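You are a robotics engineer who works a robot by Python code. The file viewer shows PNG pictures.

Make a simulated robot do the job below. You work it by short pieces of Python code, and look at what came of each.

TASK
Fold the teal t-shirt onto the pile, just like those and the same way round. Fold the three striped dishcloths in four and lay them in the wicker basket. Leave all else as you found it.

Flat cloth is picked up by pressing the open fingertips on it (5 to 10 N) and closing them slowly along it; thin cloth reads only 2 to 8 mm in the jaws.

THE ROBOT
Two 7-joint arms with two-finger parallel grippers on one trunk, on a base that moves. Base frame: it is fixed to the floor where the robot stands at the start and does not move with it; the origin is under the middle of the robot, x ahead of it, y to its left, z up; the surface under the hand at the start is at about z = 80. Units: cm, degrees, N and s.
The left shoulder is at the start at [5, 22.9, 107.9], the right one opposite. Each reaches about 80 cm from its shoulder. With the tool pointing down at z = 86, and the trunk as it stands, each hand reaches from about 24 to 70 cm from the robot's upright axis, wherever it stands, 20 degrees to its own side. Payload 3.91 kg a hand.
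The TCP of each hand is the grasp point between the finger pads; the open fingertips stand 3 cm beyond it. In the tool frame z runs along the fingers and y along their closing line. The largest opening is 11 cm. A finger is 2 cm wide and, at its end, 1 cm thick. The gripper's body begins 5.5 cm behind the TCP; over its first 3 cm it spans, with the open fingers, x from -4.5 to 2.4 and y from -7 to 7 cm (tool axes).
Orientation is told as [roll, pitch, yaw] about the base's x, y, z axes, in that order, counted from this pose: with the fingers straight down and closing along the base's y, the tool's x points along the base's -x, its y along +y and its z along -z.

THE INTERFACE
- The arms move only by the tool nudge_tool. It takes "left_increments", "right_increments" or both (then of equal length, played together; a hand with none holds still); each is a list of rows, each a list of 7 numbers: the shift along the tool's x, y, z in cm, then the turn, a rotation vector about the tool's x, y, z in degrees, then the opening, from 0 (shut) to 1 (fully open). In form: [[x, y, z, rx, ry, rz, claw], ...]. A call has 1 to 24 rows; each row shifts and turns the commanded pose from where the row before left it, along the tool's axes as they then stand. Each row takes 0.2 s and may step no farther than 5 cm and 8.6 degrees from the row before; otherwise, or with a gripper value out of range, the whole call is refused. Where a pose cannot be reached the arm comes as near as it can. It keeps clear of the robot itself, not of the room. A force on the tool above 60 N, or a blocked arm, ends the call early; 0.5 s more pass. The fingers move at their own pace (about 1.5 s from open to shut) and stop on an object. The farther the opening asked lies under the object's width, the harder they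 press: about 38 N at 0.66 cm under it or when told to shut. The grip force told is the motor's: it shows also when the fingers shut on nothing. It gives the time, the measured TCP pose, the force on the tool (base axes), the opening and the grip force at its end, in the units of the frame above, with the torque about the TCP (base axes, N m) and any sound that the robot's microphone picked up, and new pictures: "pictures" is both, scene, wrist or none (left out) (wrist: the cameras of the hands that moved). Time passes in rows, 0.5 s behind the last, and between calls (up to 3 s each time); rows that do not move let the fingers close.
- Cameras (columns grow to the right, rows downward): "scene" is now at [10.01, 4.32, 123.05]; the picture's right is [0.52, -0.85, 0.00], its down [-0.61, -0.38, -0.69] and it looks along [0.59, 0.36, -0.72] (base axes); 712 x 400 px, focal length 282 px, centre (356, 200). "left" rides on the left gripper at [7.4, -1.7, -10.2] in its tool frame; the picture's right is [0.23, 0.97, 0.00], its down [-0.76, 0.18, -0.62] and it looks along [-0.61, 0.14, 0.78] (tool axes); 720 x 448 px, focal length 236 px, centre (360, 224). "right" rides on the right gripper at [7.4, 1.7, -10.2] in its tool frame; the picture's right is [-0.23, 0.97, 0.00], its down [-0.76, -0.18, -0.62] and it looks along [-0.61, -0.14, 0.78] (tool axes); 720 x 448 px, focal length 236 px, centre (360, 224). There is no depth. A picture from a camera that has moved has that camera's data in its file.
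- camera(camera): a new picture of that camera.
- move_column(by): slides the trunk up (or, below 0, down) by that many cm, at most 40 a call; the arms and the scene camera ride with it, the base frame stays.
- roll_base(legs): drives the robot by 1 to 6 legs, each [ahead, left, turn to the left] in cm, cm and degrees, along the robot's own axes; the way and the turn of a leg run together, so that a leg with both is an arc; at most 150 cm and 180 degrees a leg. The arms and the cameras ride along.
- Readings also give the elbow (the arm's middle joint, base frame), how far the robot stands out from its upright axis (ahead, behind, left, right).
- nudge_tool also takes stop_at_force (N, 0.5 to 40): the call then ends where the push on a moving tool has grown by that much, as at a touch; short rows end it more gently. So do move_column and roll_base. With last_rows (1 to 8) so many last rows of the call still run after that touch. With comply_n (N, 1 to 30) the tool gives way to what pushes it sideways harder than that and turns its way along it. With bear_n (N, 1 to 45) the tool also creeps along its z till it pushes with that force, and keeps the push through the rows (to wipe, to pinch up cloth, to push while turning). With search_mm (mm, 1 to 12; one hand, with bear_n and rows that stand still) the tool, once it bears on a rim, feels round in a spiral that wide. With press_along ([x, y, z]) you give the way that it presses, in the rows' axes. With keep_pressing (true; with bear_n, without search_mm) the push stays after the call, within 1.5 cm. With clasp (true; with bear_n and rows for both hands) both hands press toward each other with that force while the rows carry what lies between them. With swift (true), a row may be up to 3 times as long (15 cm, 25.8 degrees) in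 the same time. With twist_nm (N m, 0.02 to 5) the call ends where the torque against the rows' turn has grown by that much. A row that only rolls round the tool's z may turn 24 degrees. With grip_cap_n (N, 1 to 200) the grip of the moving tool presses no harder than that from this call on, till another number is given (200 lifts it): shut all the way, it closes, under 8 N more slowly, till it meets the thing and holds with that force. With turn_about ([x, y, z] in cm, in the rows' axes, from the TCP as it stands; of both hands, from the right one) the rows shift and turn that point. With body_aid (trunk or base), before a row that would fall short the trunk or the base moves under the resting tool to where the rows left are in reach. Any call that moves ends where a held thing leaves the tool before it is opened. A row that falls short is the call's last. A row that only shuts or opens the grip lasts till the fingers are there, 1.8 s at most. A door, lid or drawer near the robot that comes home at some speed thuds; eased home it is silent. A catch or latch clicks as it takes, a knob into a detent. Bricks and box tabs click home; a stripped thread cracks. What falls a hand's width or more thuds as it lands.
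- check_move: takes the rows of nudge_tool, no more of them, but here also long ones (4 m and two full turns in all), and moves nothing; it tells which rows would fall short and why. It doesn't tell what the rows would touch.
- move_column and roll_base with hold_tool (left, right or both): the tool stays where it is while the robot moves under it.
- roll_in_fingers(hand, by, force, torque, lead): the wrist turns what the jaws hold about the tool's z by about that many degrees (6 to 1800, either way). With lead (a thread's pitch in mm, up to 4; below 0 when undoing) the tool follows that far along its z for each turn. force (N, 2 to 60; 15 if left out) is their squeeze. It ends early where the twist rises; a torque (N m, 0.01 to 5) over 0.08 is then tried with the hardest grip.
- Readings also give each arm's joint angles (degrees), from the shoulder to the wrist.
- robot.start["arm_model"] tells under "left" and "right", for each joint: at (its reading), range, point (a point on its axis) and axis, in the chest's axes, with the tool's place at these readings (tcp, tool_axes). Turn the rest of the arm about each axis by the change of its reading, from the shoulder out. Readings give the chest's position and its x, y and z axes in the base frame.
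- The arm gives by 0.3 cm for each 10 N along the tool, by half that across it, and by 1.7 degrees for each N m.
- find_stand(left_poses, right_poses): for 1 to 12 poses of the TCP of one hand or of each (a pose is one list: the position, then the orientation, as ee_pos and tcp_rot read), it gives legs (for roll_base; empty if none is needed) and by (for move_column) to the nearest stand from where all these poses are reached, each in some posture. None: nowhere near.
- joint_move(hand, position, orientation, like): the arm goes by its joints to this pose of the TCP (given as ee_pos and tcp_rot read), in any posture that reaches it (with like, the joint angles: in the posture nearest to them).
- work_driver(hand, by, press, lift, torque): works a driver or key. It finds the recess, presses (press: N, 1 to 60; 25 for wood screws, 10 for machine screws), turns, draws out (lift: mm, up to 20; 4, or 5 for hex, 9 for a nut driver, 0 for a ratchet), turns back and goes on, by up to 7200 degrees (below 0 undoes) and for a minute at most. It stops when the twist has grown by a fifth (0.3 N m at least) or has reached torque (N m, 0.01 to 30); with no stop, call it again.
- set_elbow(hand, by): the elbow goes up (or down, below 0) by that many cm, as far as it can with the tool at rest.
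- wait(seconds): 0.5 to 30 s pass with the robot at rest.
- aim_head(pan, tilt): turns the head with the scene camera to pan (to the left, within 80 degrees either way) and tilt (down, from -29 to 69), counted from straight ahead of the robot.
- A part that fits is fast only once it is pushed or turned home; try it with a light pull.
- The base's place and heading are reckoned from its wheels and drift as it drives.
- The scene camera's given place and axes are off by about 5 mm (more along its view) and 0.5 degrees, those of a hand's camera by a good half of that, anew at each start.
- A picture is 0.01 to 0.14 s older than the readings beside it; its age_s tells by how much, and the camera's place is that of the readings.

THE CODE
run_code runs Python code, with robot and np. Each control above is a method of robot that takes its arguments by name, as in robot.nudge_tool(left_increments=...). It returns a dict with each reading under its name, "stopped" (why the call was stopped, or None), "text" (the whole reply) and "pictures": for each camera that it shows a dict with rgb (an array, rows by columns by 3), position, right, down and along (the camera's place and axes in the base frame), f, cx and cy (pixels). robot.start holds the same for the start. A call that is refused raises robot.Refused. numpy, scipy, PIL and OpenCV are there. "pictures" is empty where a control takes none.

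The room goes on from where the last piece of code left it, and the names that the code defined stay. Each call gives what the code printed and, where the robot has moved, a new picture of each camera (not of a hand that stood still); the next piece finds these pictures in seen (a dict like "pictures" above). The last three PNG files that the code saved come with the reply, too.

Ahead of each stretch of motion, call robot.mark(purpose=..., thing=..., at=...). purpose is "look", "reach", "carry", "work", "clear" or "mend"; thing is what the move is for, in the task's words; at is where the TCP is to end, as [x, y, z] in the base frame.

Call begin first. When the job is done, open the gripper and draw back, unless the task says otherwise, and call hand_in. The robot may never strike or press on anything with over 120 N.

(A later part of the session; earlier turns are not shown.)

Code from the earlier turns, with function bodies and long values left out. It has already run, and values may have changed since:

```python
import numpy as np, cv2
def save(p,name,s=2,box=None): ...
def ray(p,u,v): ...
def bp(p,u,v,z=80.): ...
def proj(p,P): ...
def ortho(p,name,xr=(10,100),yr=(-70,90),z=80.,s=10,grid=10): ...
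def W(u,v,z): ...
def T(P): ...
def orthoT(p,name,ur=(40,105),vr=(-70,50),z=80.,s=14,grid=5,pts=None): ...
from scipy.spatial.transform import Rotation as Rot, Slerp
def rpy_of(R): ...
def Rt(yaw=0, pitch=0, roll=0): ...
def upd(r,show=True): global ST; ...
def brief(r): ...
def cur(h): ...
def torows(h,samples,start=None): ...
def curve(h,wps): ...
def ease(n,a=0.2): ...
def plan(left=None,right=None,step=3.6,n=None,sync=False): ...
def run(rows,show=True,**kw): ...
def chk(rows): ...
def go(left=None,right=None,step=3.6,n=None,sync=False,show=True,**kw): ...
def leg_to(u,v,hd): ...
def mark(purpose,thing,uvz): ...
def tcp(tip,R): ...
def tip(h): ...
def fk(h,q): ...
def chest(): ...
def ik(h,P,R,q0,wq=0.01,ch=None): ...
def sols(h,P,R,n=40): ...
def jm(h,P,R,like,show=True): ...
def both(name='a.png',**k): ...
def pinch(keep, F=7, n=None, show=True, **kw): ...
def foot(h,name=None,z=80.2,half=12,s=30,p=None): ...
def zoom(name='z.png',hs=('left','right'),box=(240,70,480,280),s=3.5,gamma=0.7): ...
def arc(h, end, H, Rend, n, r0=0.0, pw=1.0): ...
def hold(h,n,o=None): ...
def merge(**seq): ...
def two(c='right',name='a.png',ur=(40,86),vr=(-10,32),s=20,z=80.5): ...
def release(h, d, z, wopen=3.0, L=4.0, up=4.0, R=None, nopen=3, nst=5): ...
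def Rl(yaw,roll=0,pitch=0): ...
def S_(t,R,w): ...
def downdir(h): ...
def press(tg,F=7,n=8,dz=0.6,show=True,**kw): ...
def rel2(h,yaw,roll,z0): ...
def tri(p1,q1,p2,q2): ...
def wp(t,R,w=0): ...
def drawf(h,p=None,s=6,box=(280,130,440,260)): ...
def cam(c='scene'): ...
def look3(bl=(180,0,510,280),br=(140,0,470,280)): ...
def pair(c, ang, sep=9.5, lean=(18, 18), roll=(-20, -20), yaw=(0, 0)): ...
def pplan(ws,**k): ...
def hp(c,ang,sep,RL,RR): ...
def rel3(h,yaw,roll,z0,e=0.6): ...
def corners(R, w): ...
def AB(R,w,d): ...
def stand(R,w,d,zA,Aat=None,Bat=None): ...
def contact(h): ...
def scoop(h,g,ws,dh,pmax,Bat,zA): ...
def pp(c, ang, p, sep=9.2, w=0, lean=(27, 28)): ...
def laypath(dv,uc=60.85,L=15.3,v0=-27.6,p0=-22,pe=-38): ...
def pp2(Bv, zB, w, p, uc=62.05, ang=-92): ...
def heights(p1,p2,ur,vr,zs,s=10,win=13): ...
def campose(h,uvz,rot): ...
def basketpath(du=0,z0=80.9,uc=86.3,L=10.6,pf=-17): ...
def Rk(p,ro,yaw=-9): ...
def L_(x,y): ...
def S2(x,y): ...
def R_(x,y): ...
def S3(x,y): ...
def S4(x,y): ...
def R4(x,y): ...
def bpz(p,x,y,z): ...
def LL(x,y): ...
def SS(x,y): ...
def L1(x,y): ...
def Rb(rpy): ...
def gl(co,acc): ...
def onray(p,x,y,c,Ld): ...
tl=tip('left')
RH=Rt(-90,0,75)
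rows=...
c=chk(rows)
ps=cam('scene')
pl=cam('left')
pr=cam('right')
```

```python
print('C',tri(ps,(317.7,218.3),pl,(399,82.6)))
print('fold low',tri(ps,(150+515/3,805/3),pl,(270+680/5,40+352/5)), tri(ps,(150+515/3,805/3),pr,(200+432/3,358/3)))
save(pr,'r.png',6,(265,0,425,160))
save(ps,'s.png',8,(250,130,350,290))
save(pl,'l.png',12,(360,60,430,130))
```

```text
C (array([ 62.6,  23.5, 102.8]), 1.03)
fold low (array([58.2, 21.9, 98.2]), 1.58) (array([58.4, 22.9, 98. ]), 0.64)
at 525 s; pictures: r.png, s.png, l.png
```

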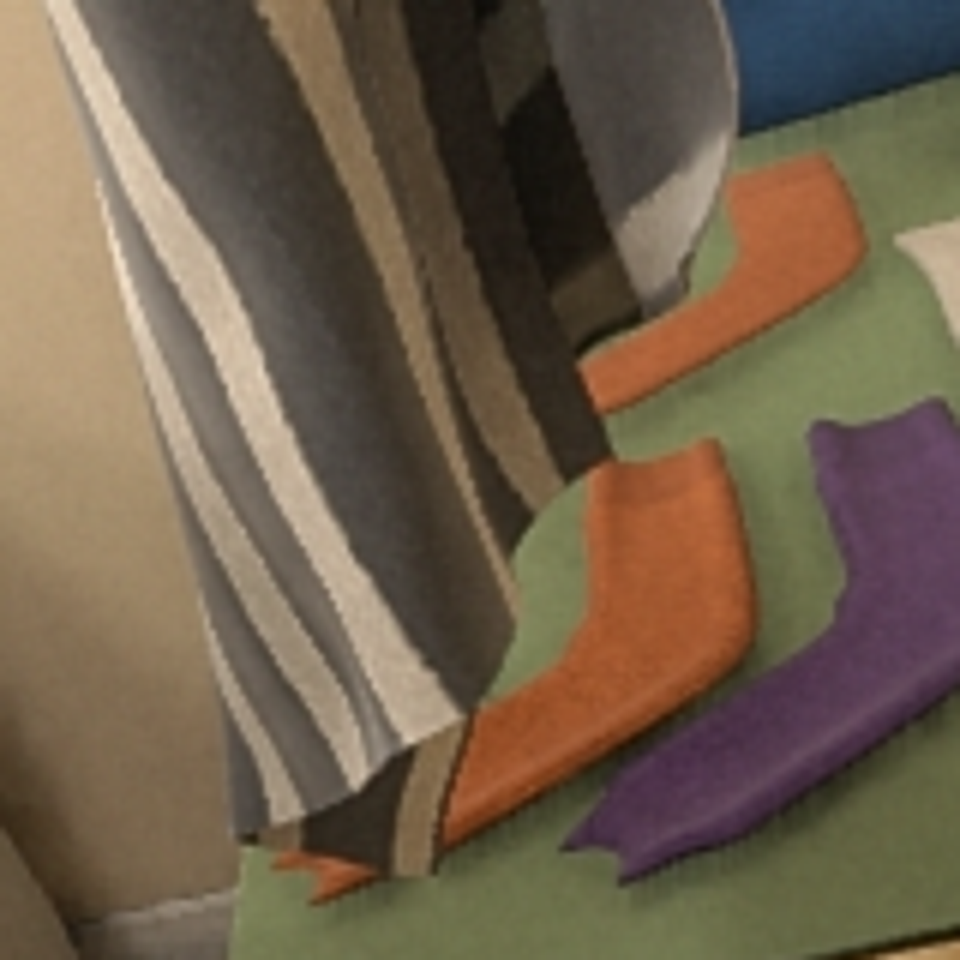

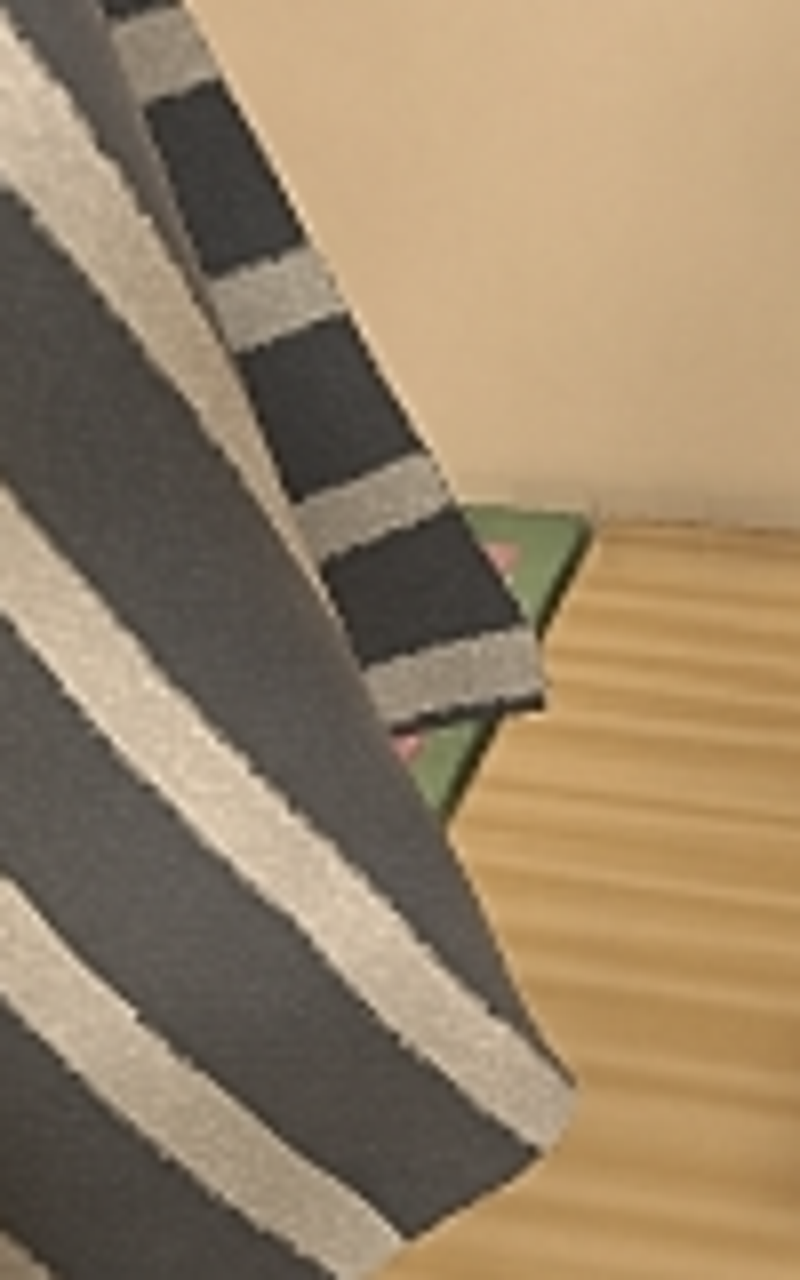

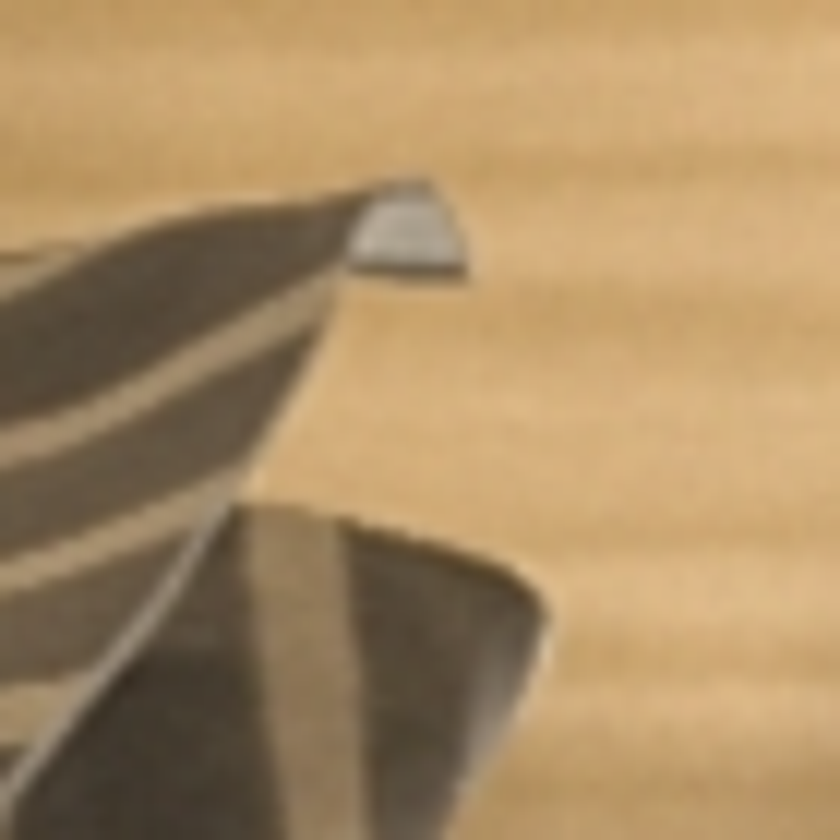

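```python
def R5(x,y): return (265+x/6,y/6)
def S5(x,y): return (250+x/8,130+y/8)
def L5(x,y): return (360+x/12,60+y/12)
print('C',tri(ps,S5(545,707),pr,R5(688,292)),tri(pl,L5(468,277),pr,R5(688,292)),tri(ps,S5(545,707),pl,L5(468,277)))
print('stripe1 top at edge',tri(ps,S5(525,627),pr,R5(735,128)),tri(pl,L5(365,195),pr,R5(735,128)),tri(ps,S5(525,627),pl,L5(365,195)))
print('stripe2 low',tri(ps,S5(455,508),pl,L5(335,305)),'stripe2 top',tri(ps,S5(425,455),pl,L5(342,272)))
for P_ in [(62.6,23.5,102.8)]:
    print(proj(pr,W(*P_)))
print('D',onray(pr,*R5(618,458),tip('left'),21),onray(pr,*R5(618,458),tip('left'),23))
```

```text
C (array([ 63. ,  24.1, 102.7]), 0.53) (array([ 62.9,  23.1, 103.2]), 0.19) (array([ 62.6,  23.5, 102.8]), 0.96)
stripe1 top at edge (array([ 63.8,  24.6, 104. ]), 0.98) (array([ 63.9,  24.3, 104.5]), 0.22) (array([ 63.6,  24.4, 103.6]), 0.36)
stripe2 low (array([ 63.1,  25.1, 106.2]), 0.64) stripe2 top (array([ 63.4,  25.3, 107.1]), 1.13)
[374.90832487  54.31634804]
D [ 61.7  24.4 100.9] [61.7 30.3 98.6]
at 525 s; pictures: none, as the robot has not moved
```

```python
RH=Rt(-90,0,67)
mark('reach','grey striped dishcloth',(63.5,21.3,105.4))
go(right=[wp((62.2,16,104),Rt(-90,0,70),2.6),wp((63.5,21.3,105.4),RH,2.4)],step=2.4)
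ps=cam('scene'); save(ps,'s.png',8,(270,140,390,280))
pl=cam('left'); save(pl,'l.png',8,(350,40,470,140))
pr=cam('right'); save(pr,'r.png',5,(270,40,450,240))
```

```text
t 527.1 stopped None
  left uvz [ 60.55  28.52 124.48] rot [  0.2   0.1 163.2] F [ 0.6  0.6 -0.3] w 0.18 gf 37.1 elb [ 41.  48. 131.] q [ 146.   27. -108.   75.  -44.  111.   32.]
  right uvz [ 63.55  18.55 106.64] rot [  0.3  67.  -89.5] F [-0.3  1.1 -0.3] w 2.37 gf 0.1 elb [ 51. -26. 110.] q [ 95.  36. -85. 105. -51.  36. -36.]
  base uv [20.2 13. ] hd 14.2 chest z 107.83
  > right joints allow a turn about the tool's z of: [290.0, -150.0]
at 528 s; pictures: scene, right, s.png, l.png, r.png
```

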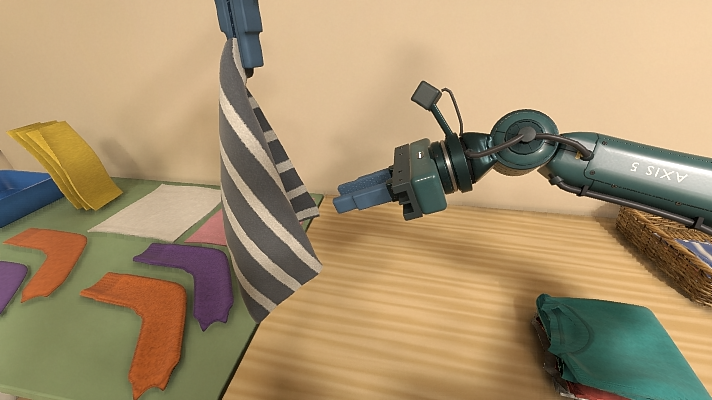

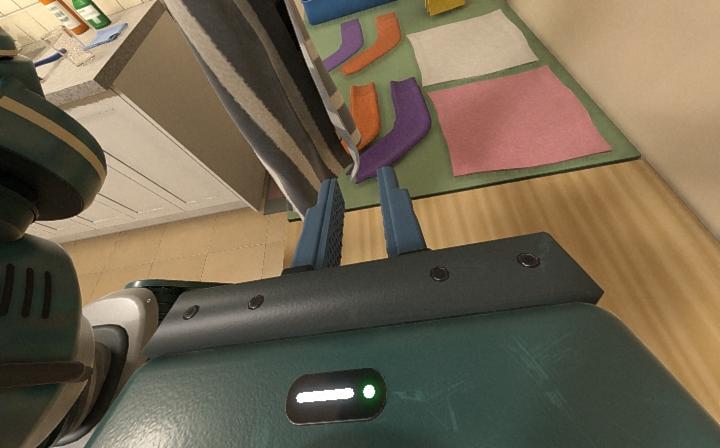

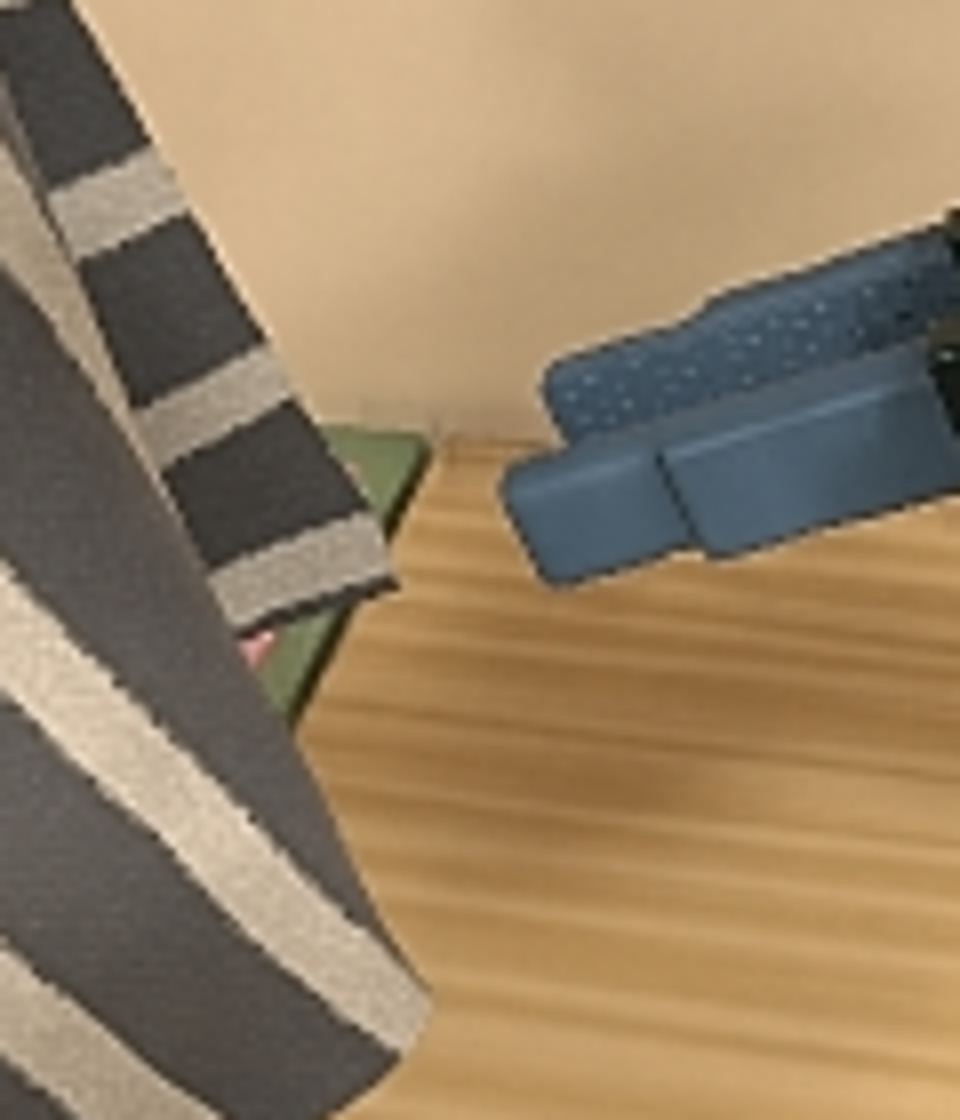

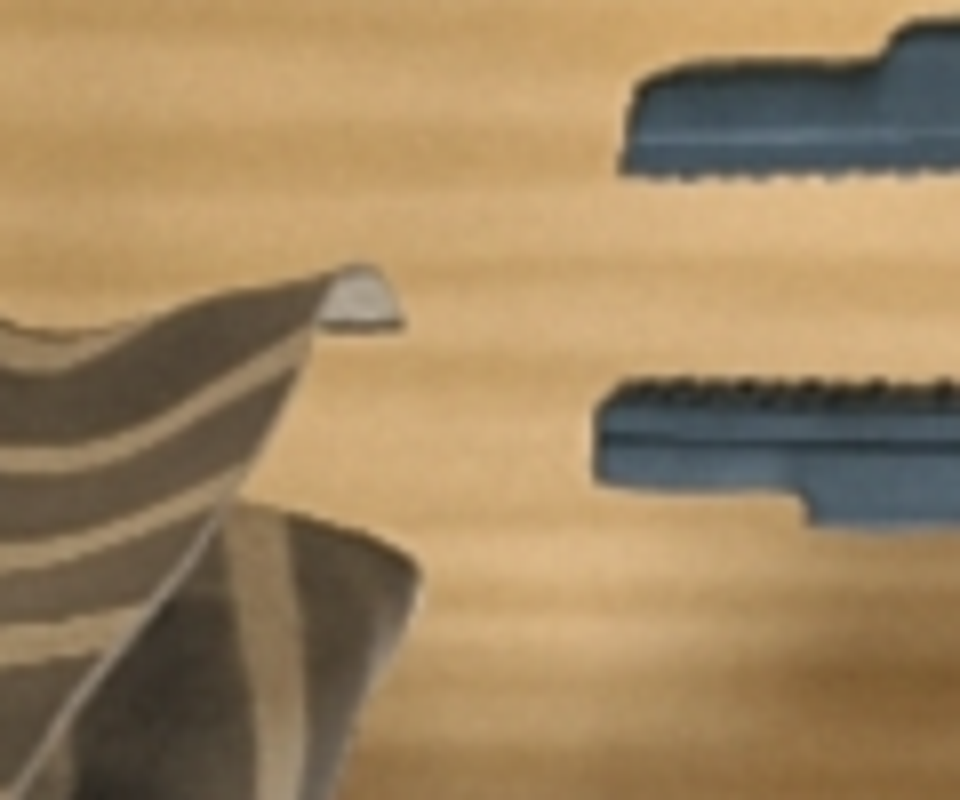

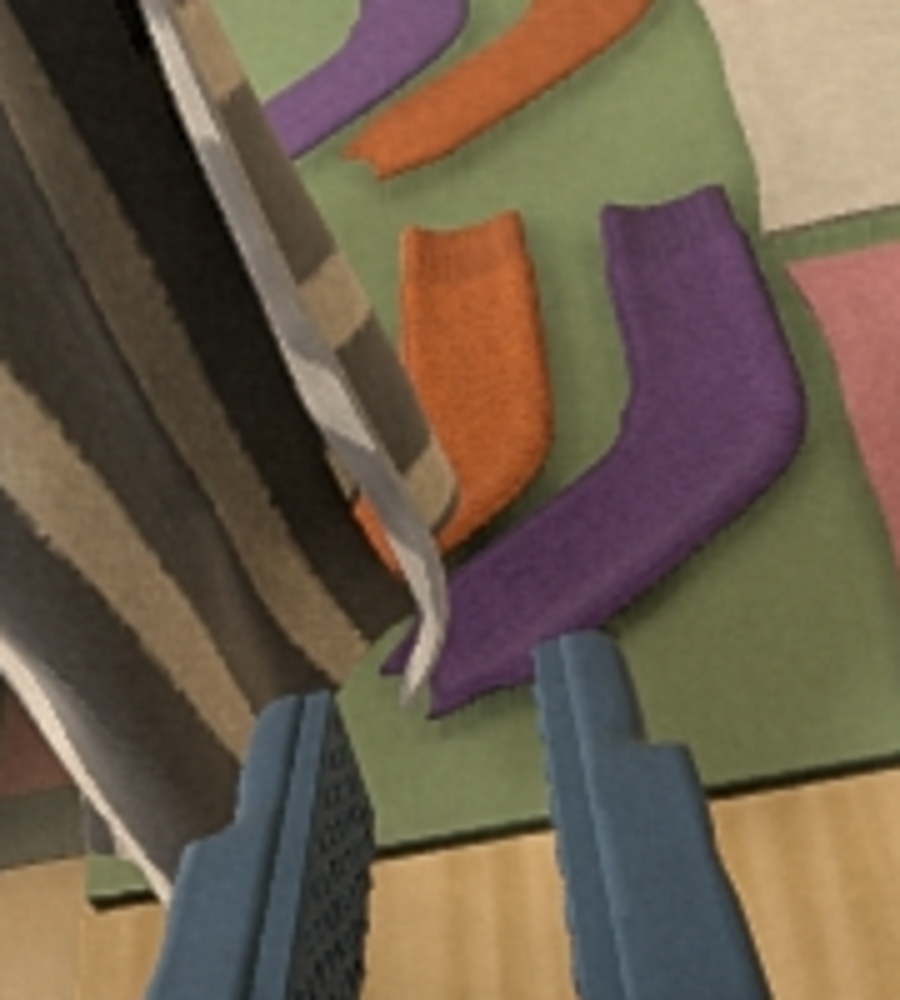

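```python
t=tip('right'); fz=np.array([0,np.sin(np.radians(67)),-np.cos(np.radians(67))]); fx=np.array([0,np.cos(np.radians(67)),np.sin(np.radians(67))])
g=t+4.5*fz+0.4*fx; g[0]=63.5; print(g)
mark('reach','grey striped dishcloth',tuple(g))
rows=plan(right=[wp(g,RH,2.4)],n=5)
rows['right']=[list(x) for x in rows['right']]+[[0,0,0,0,0,0,w/11] for w in (1.6,0.8,0,0)]
run(rows)
ps=cam('scene'); save(ps,'s.png',8,(250,140,370,280))
pl=cam('left'); save(pl,'l.png',8,(350,40,470,140))
pr=cam('right'); save(pr,'r.png',5,(270,40,450,240))
```

```text
[ 63.5         25.60574732 104.07773455]
t 530.2 stopped None
  left uvz [ 60.54  28.51 124.48] rot [  0.2   0.  163.2] F [ 0.4  0.5 -0.5] w 0.18 gf 37.9 elb [ 41.  48. 131.] q [ 146.   27. -108.   75.  -44.  111.   32.]
  right uvz [ 63.48  22.82 105.15] rot [  0.4  67.1 -89.9] F [-0.1  0.9  0. ] w 0.18 gf 38.2 elb [ 53. -23. 111.] q [ 96.  29. -88. 102. -55.  30. -32.]
  base uv [20.2 13. ] hd 14.2 chest z 107.83
  > right joints allow a turn about the tool's z of: [290.0, -150.0]
at 530 s; pictures: scene, right, s.png, l.png, r.png
```

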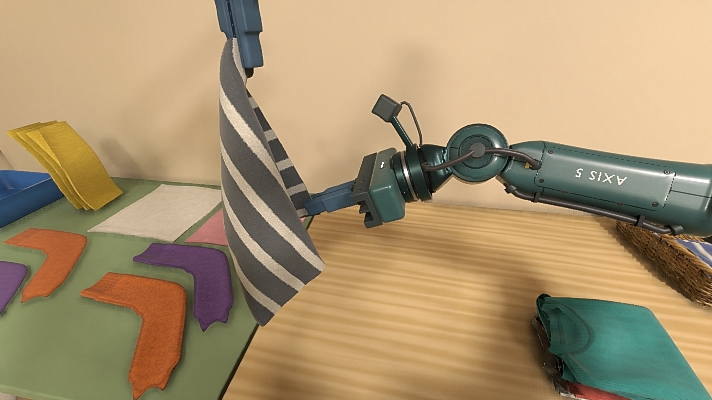

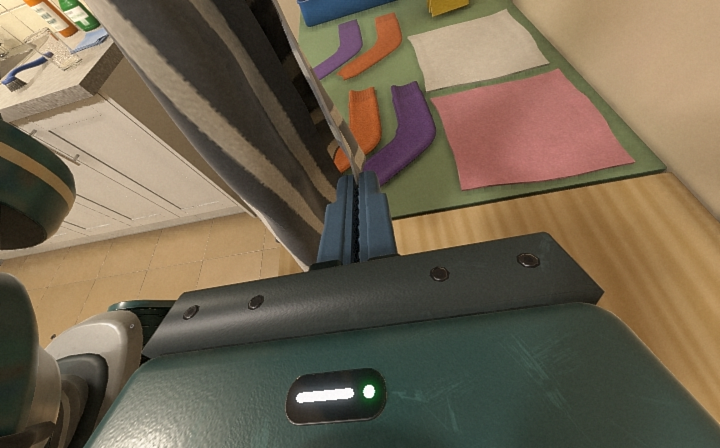

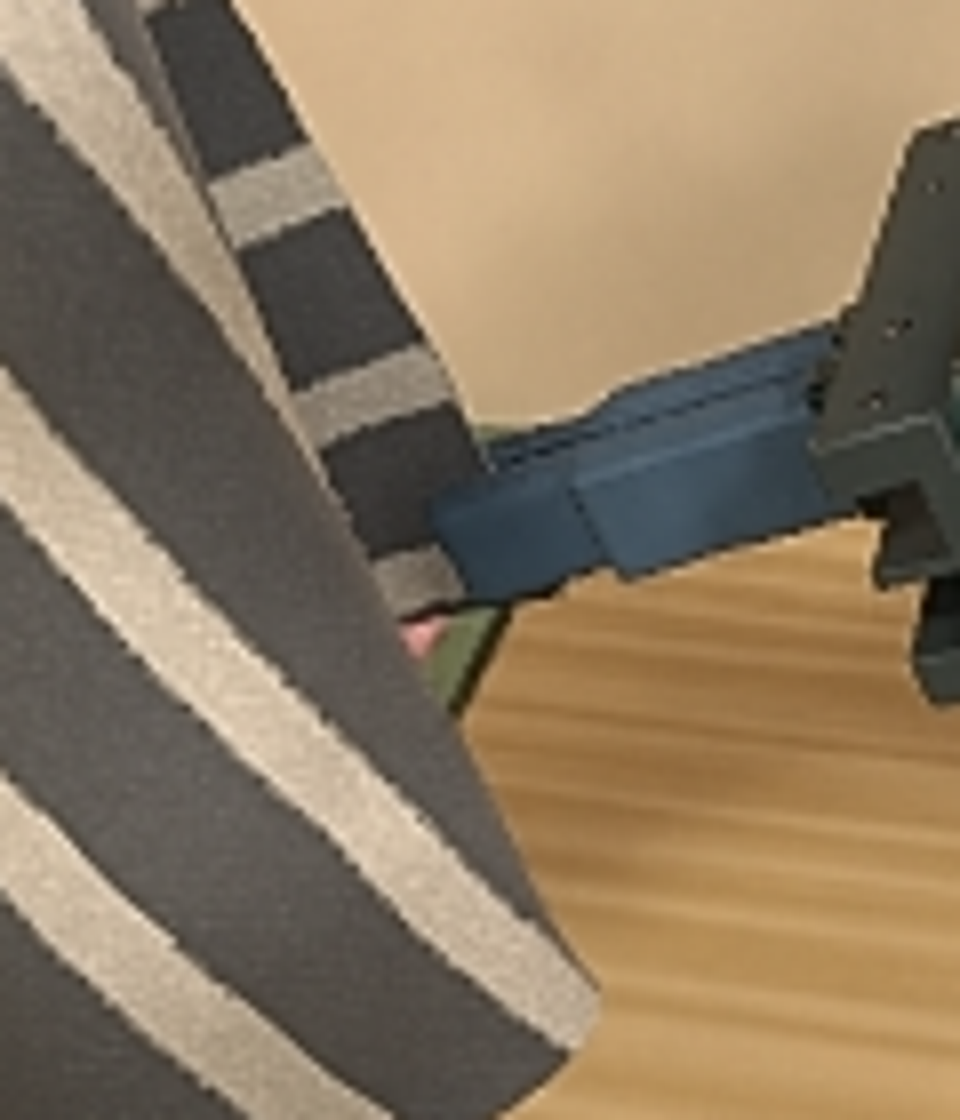

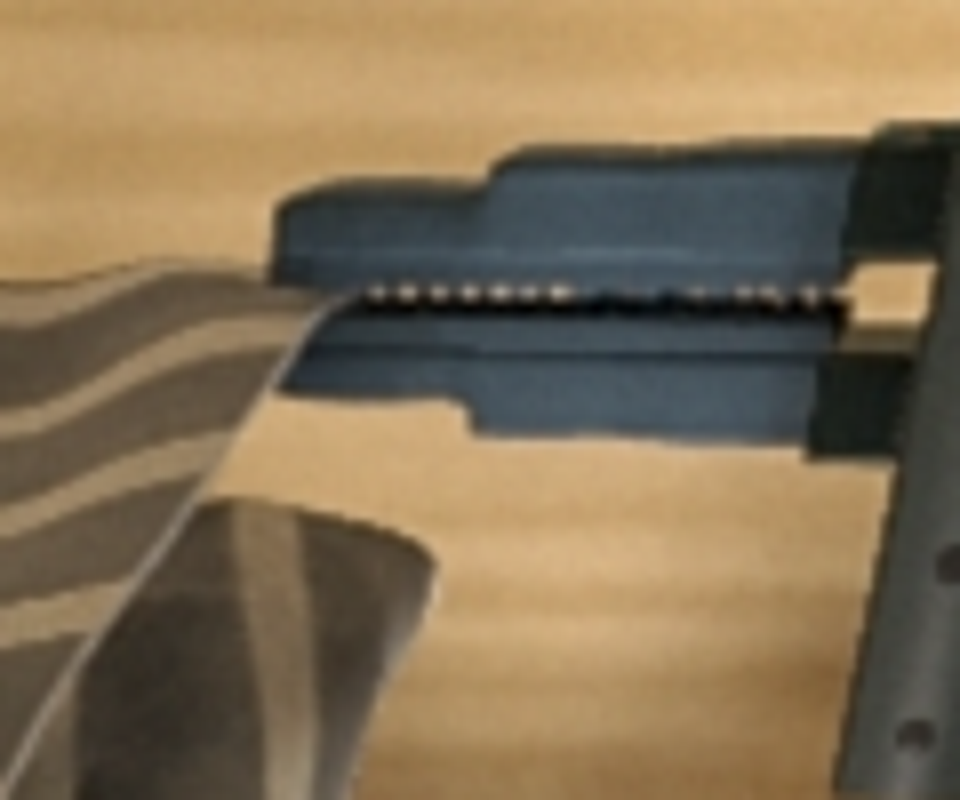

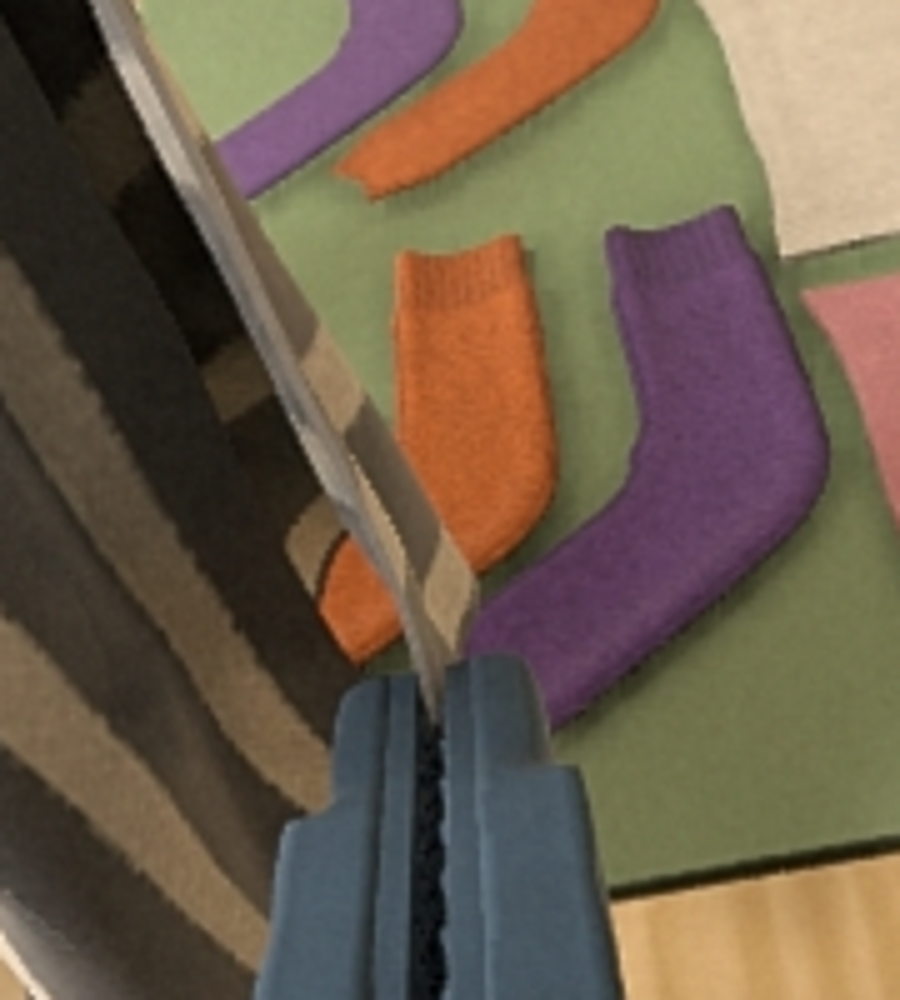

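```python
mark('work','grey striped dishcloth',(58,5,111.5))
rows=plan(left=[wp((60.3,28.3,119.5),Rl(200,0,0),0),wp((59.3,27.5,115),Rl(238,0,0),0),wp((58,26.5,110.5),Rl(270,0,0),0)],
          right=[wp((62.3,16,104.6),Rt(-90,0,47),0),wp((60,9,107.5),Rt(-90,0,22),0),wp((58,5.2,111.5),Rt(-90,0,0),0)],step=3.0,sync=True)
print({k:len(v) for k,v in rows.items()})
def simtips(h,rw):
    p,R=cur(h); out=[]
    for x in rw:
        p=p+R@np.array(x[:3]); R=R@Rot.from_rotvec(np.radians(x[3:6])).as_matrix(); out.append(T(p+3*R[:,2]))
    return np.array(out)
a=simtips('left',rows['left']); b=simtips('right',rows['right'])
print(np.round(np.linalg.norm(a-b,axis=1),1))
c=chk(rows); print(c['text'][:600])
```

```text
{'left': 25, 'right': 25}
[18.  18.1 18.2 18.4 18.6 18.8 19.  19.2 19.4 19.6 19.7 19.7 19.8 19.8 19.8 19.9 20.  20.1 20.3 20.5 20.7 20.9 21.1 21.2 21.3]
rows 25 | every row is in reach
every row is in reach
at 530 s; pictures: scene
```

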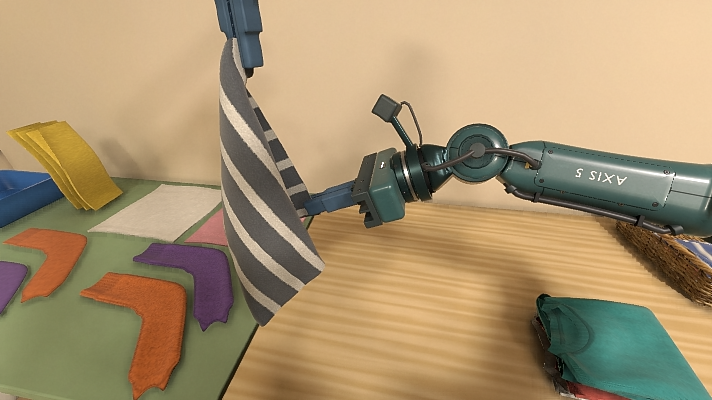

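```python
rows=plan(left=[wp((60.3,28.3,120),Rl(200,0,0),0),wp((59.3,27.5,116),Rl(238,0,0),0),wp((58,26.5,110.5),Rl(270,0,0),0)],
          right=[wp((62.3,16,105.4),Rt(-90,0,47),0),wp((60,9,109),Rt(-90,0,22),0),wp((58,5.2,111.5),Rt(-90,0,0),0)],n=24,sync=True)
a=simtips('left',rows['left']); b=simtips('right',rows['right'])
print(np.round(np.linalg.norm(a-b,axis=1),1), max(np.linalg.norm(np.array(rows[h])[:,3:6],axis=1).max() for h in rows))
run(rows,stop_at_force=None) if False else run(rows)
ps=cam('scene'); save(ps,'s.png',3,(180,40,560,400))
pl=cam('left'); save(pl,'l.png',4,(240,20,500,260))
pr=cam('right'); save(pr,'r.png',4,(240,0,500,240))
```

```text
[18.  18.1 18.2 18.3 18.5 18.7 18.9 19.  19.2 19.4 19.4 19.5 19.5 19.5 19.6 19.8 20.  20.2 20.4 20.6 20.9 21.1 21.2 21.3] 5.201324252999324
t 535.5 stopped None
  left uvz [ 58.02  26.53 113.44] rot [ -0.1   0.3 -90.1] F [ 0.4 -1.   0.1] w 0.18 gf 37.5 elb [ 40.  50. 131.] q [ 150.   31. -120.  100.  -41.   90.  145.]
  right uvz [ 58.02   5.21 114.58] rot [  0.   -0.1 -89.9] F [-0.   1.9 -0.2] w 0.18 gf 38.2 elb [ 46. -22. 128.] q [134.  26. -98.  95. -50.  99. -21.]
  base uv [20.2 13. ] hd 14.2 chest z 107.94
  > left joints allow a turn about the tool's z of: [330.0, -40.0]
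  > right joints allow a turn about the tool's z of: [220.0, -160.0]
at 536 s; pictures: scene, right, left, s.png, l.png, r.png
```

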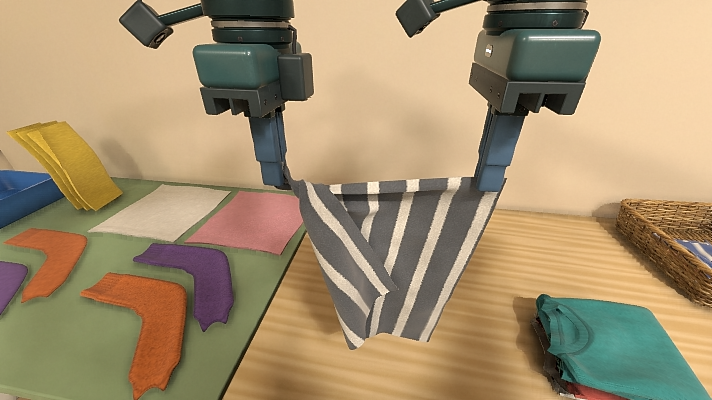

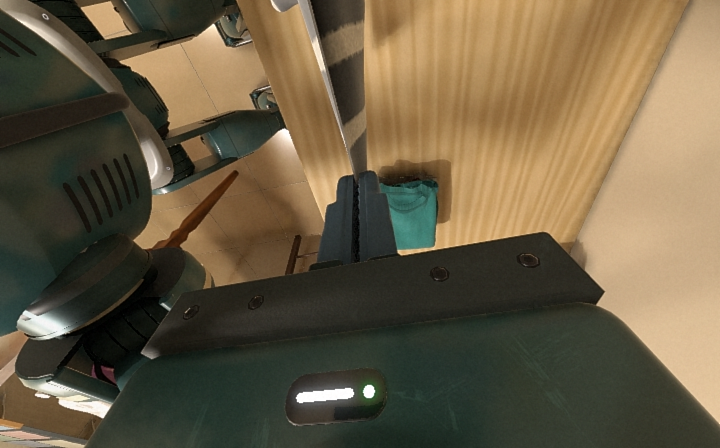

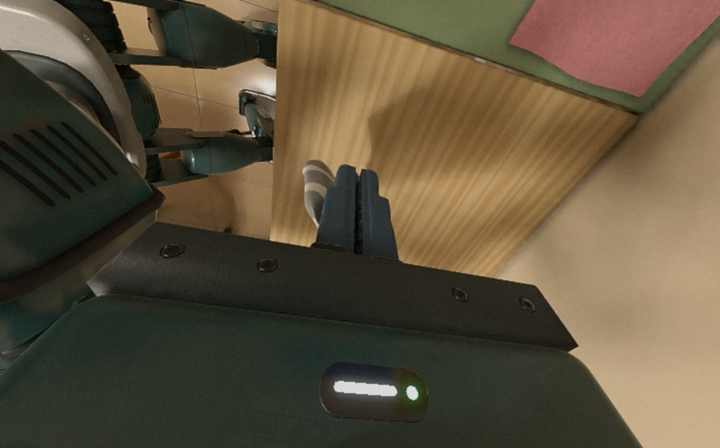

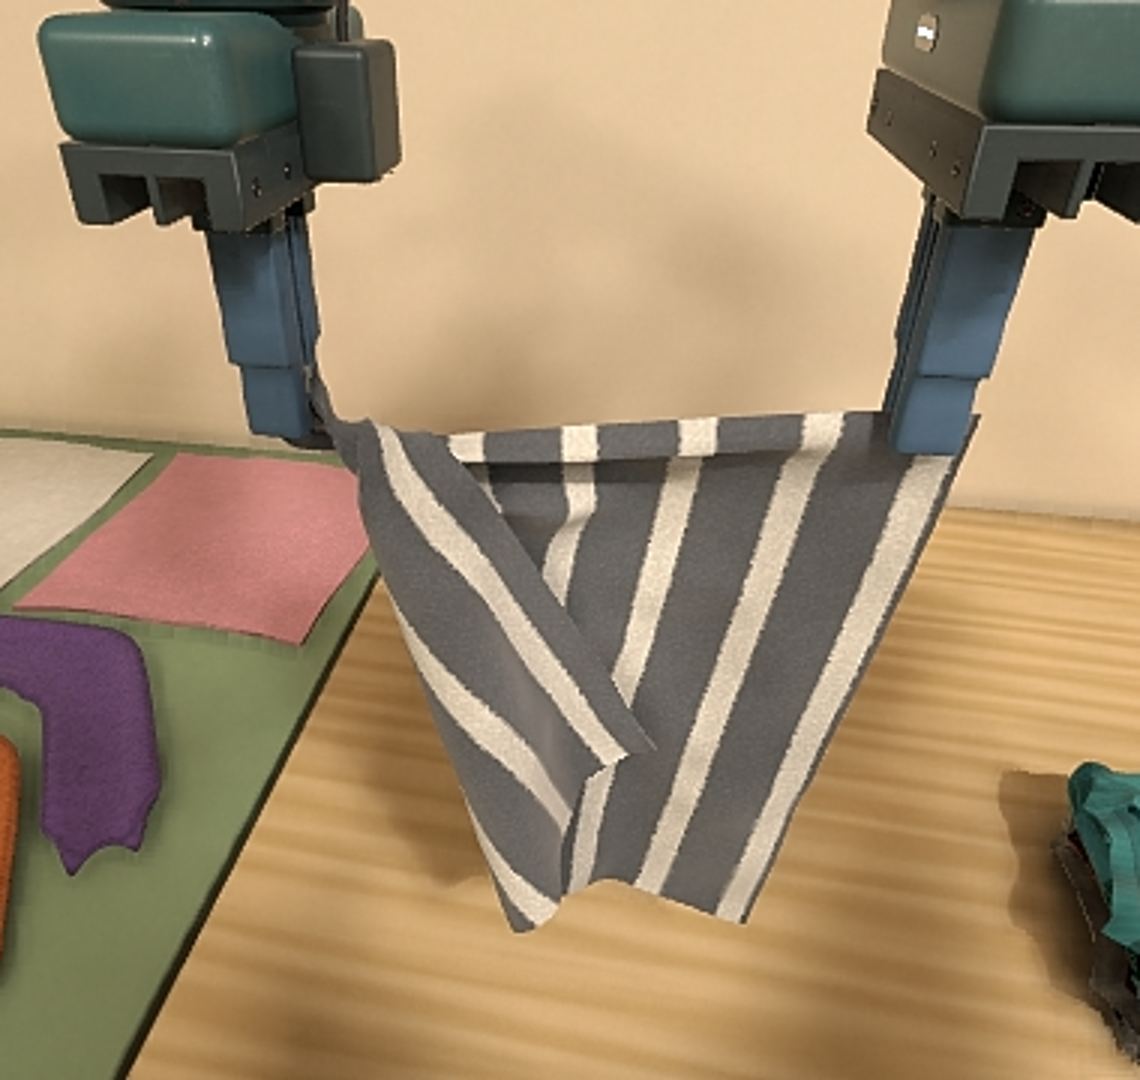

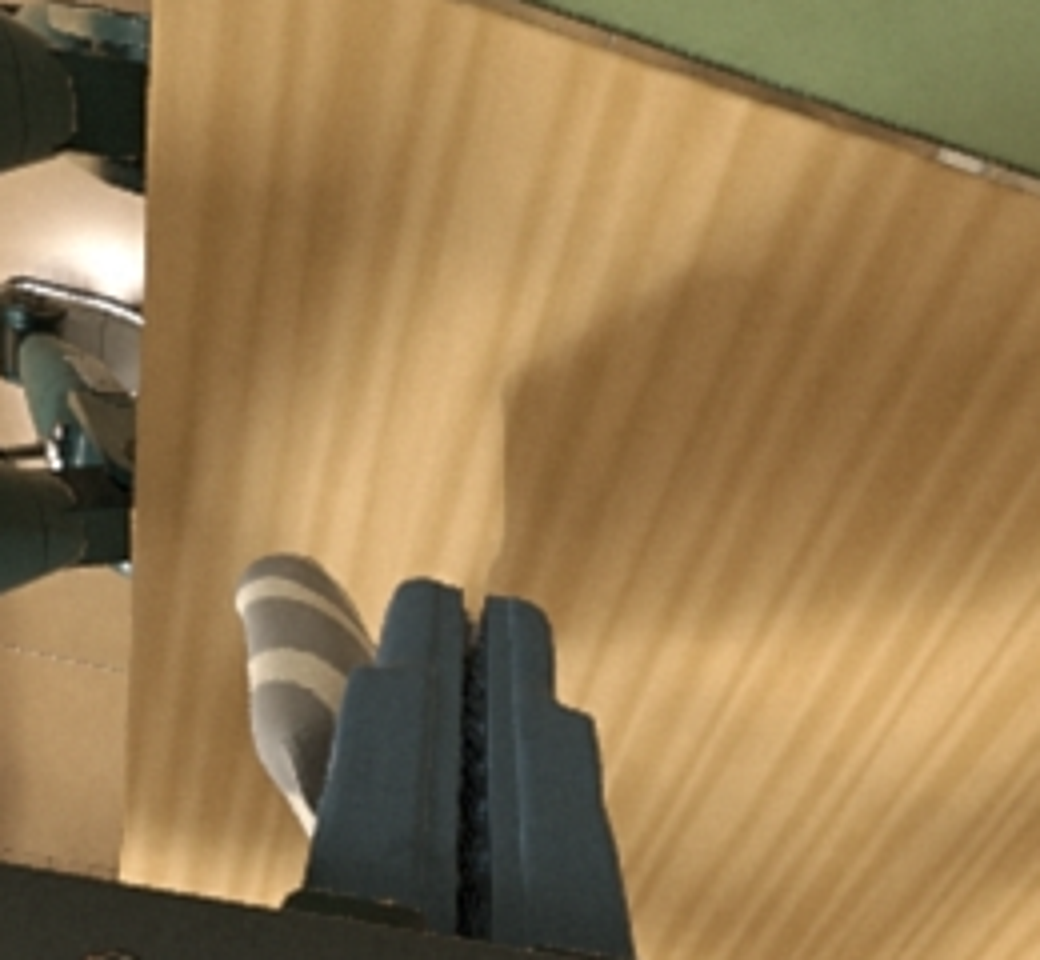

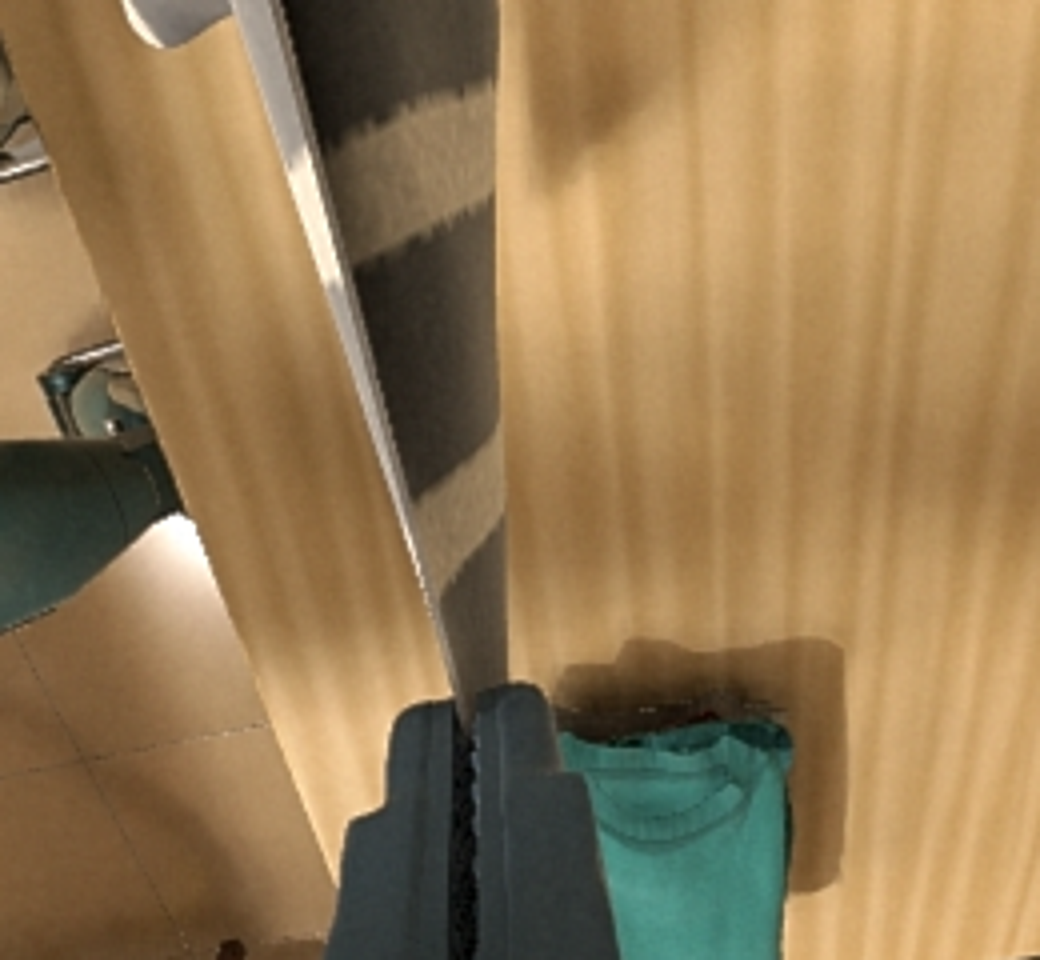

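```python
save(ps,'s.png',11,(255,140,365,240))
save(pr,'r.png',1.5)
```

```text
at 536 s; pictures: s.png, r.png
```

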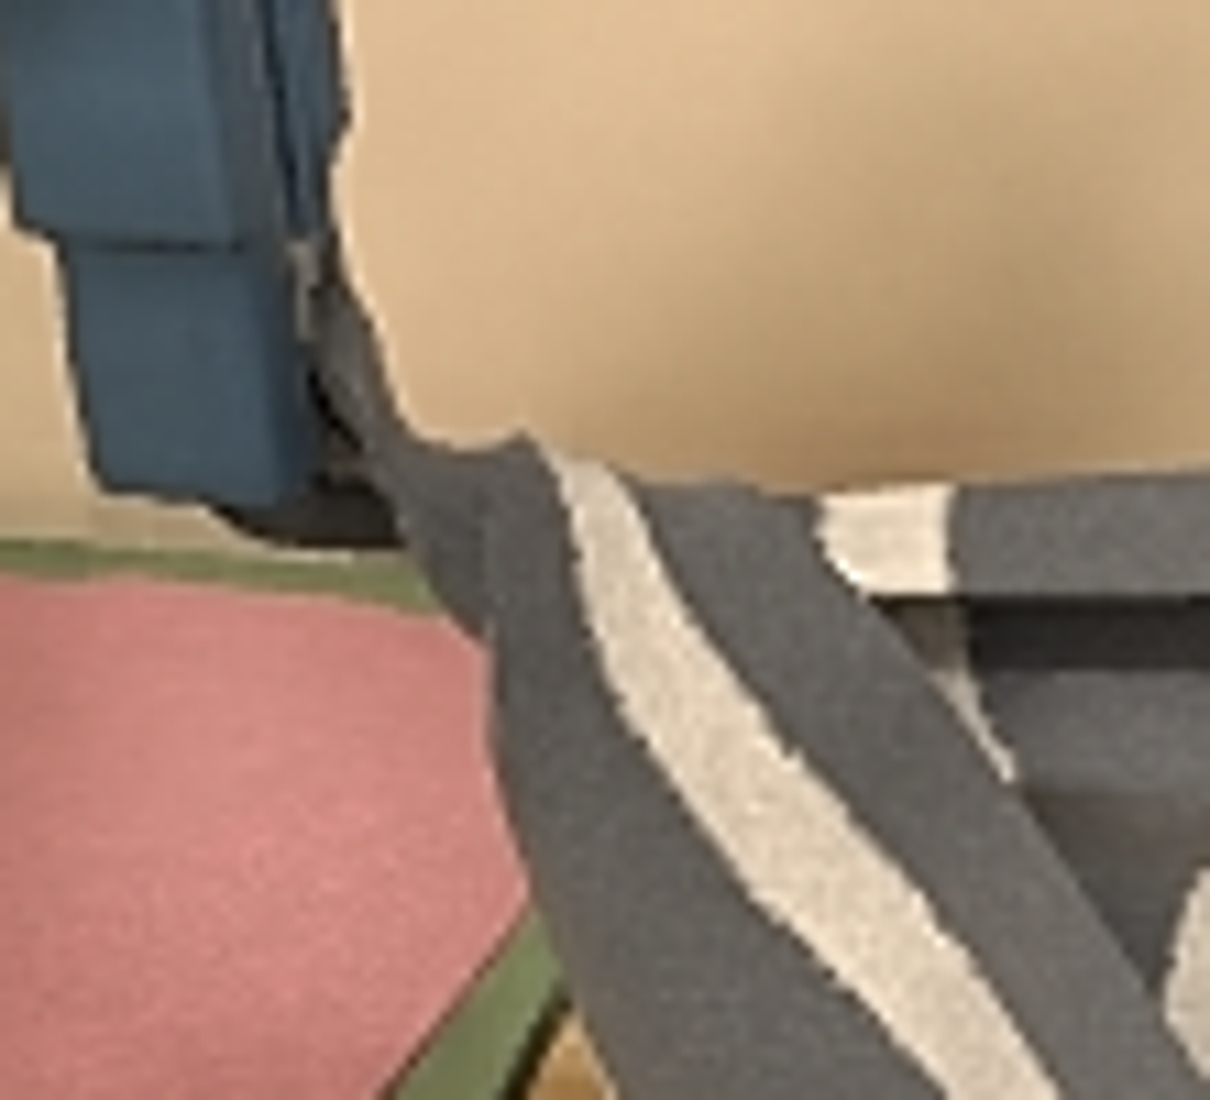

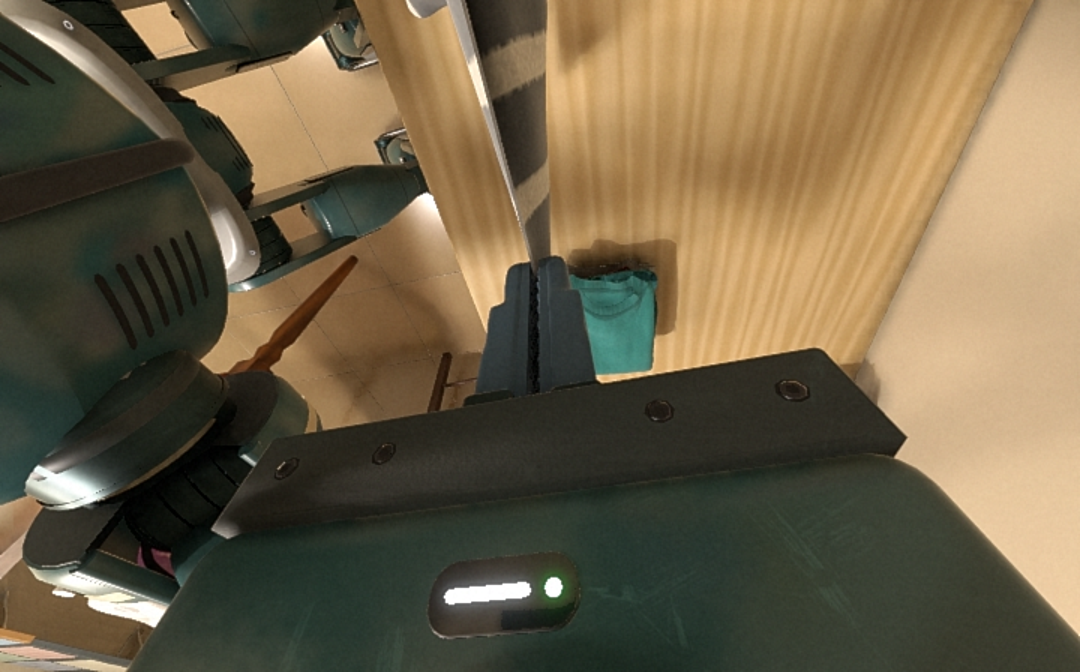

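```python
mark('mend','grey striped dishcloth',(58,23,115.5))
r1=plan(left=[wp((58,23,115.5),Rl(222,0,0),0)],right=[wp((58,8,111),Rt(-90,0,35),0)],n=9,sync=True)
print([np.round(np.linalg.norm(np.array(r1[h])[:,3:6],axis=1),1) for h in r1])
turn=[8,14,18,18,18,18,18,18,18,18,18,14,8]; print(sum(turn))
rows={'left':[list(x) for x in r1['left']]+[[0,0,0,0,0,a,0] for a in turn],'right':[list(x) for x in r1['right']]+[[0,0,0,0,0,0,0] for a in turn]}
c=chk(rows); print(c['text'][:600])
```

```text
[array([2.6, 6. , 6.1, 6.1, 6.1, 6.1, 6.1, 6. , 2.6]), array([1.9, 4.4, 4.5, 4.5, 4.5, 4.5, 4.5, 4.4, 1.9])]
206
rows 22 | every row is in reach
every row is in reach
at 536 s; pictures: scene
```

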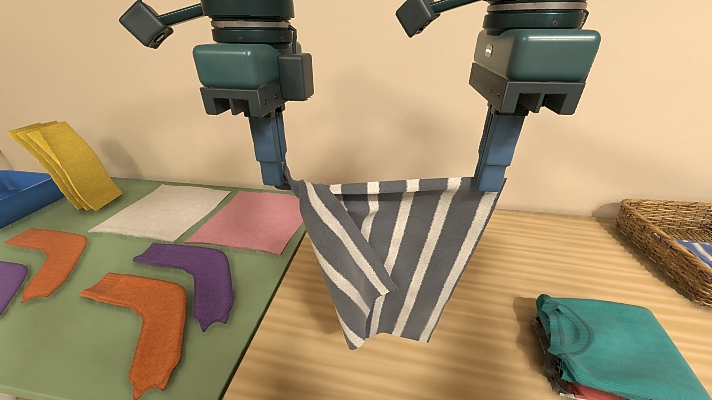

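```python
run(rows)
ps=cam('scene'); save(ps,'s.png',3,(180,20,560,400))
pl=cam('left'); save(pl,'l.png',4,(240,20,500,260))
```

```text
t 541.9 stopped None
  left uvz [ 57.91  23.09 118.61] rot [-0.1 -0.2 15.9] F [ 0.   0.6 -0.2] w 0.18 gf 38.0 elb [ 45.  49. 128.] q [136.  28. -95.  90. -49. 106. -98.]
  right uvz [ 58.     6.26 113.51] rot [ -0.4  34.9 -90.4] F [-0.   0.4 -0.3] w 0.18 gf 37.8 elb [ 45. -30. 121.] q [123.  45. -91. 107. -46.  72. -24.]
  base uv [20.2 13. ] hd 14.2 chest z 107.89
  > left joints allow a turn about the tool's z of: [80.0, -300.0]
  > right joints allow a turn about the tool's z of: [230.0, -160.0]
at 542 s; pictures: scene, right, left, s.png, l.png
```

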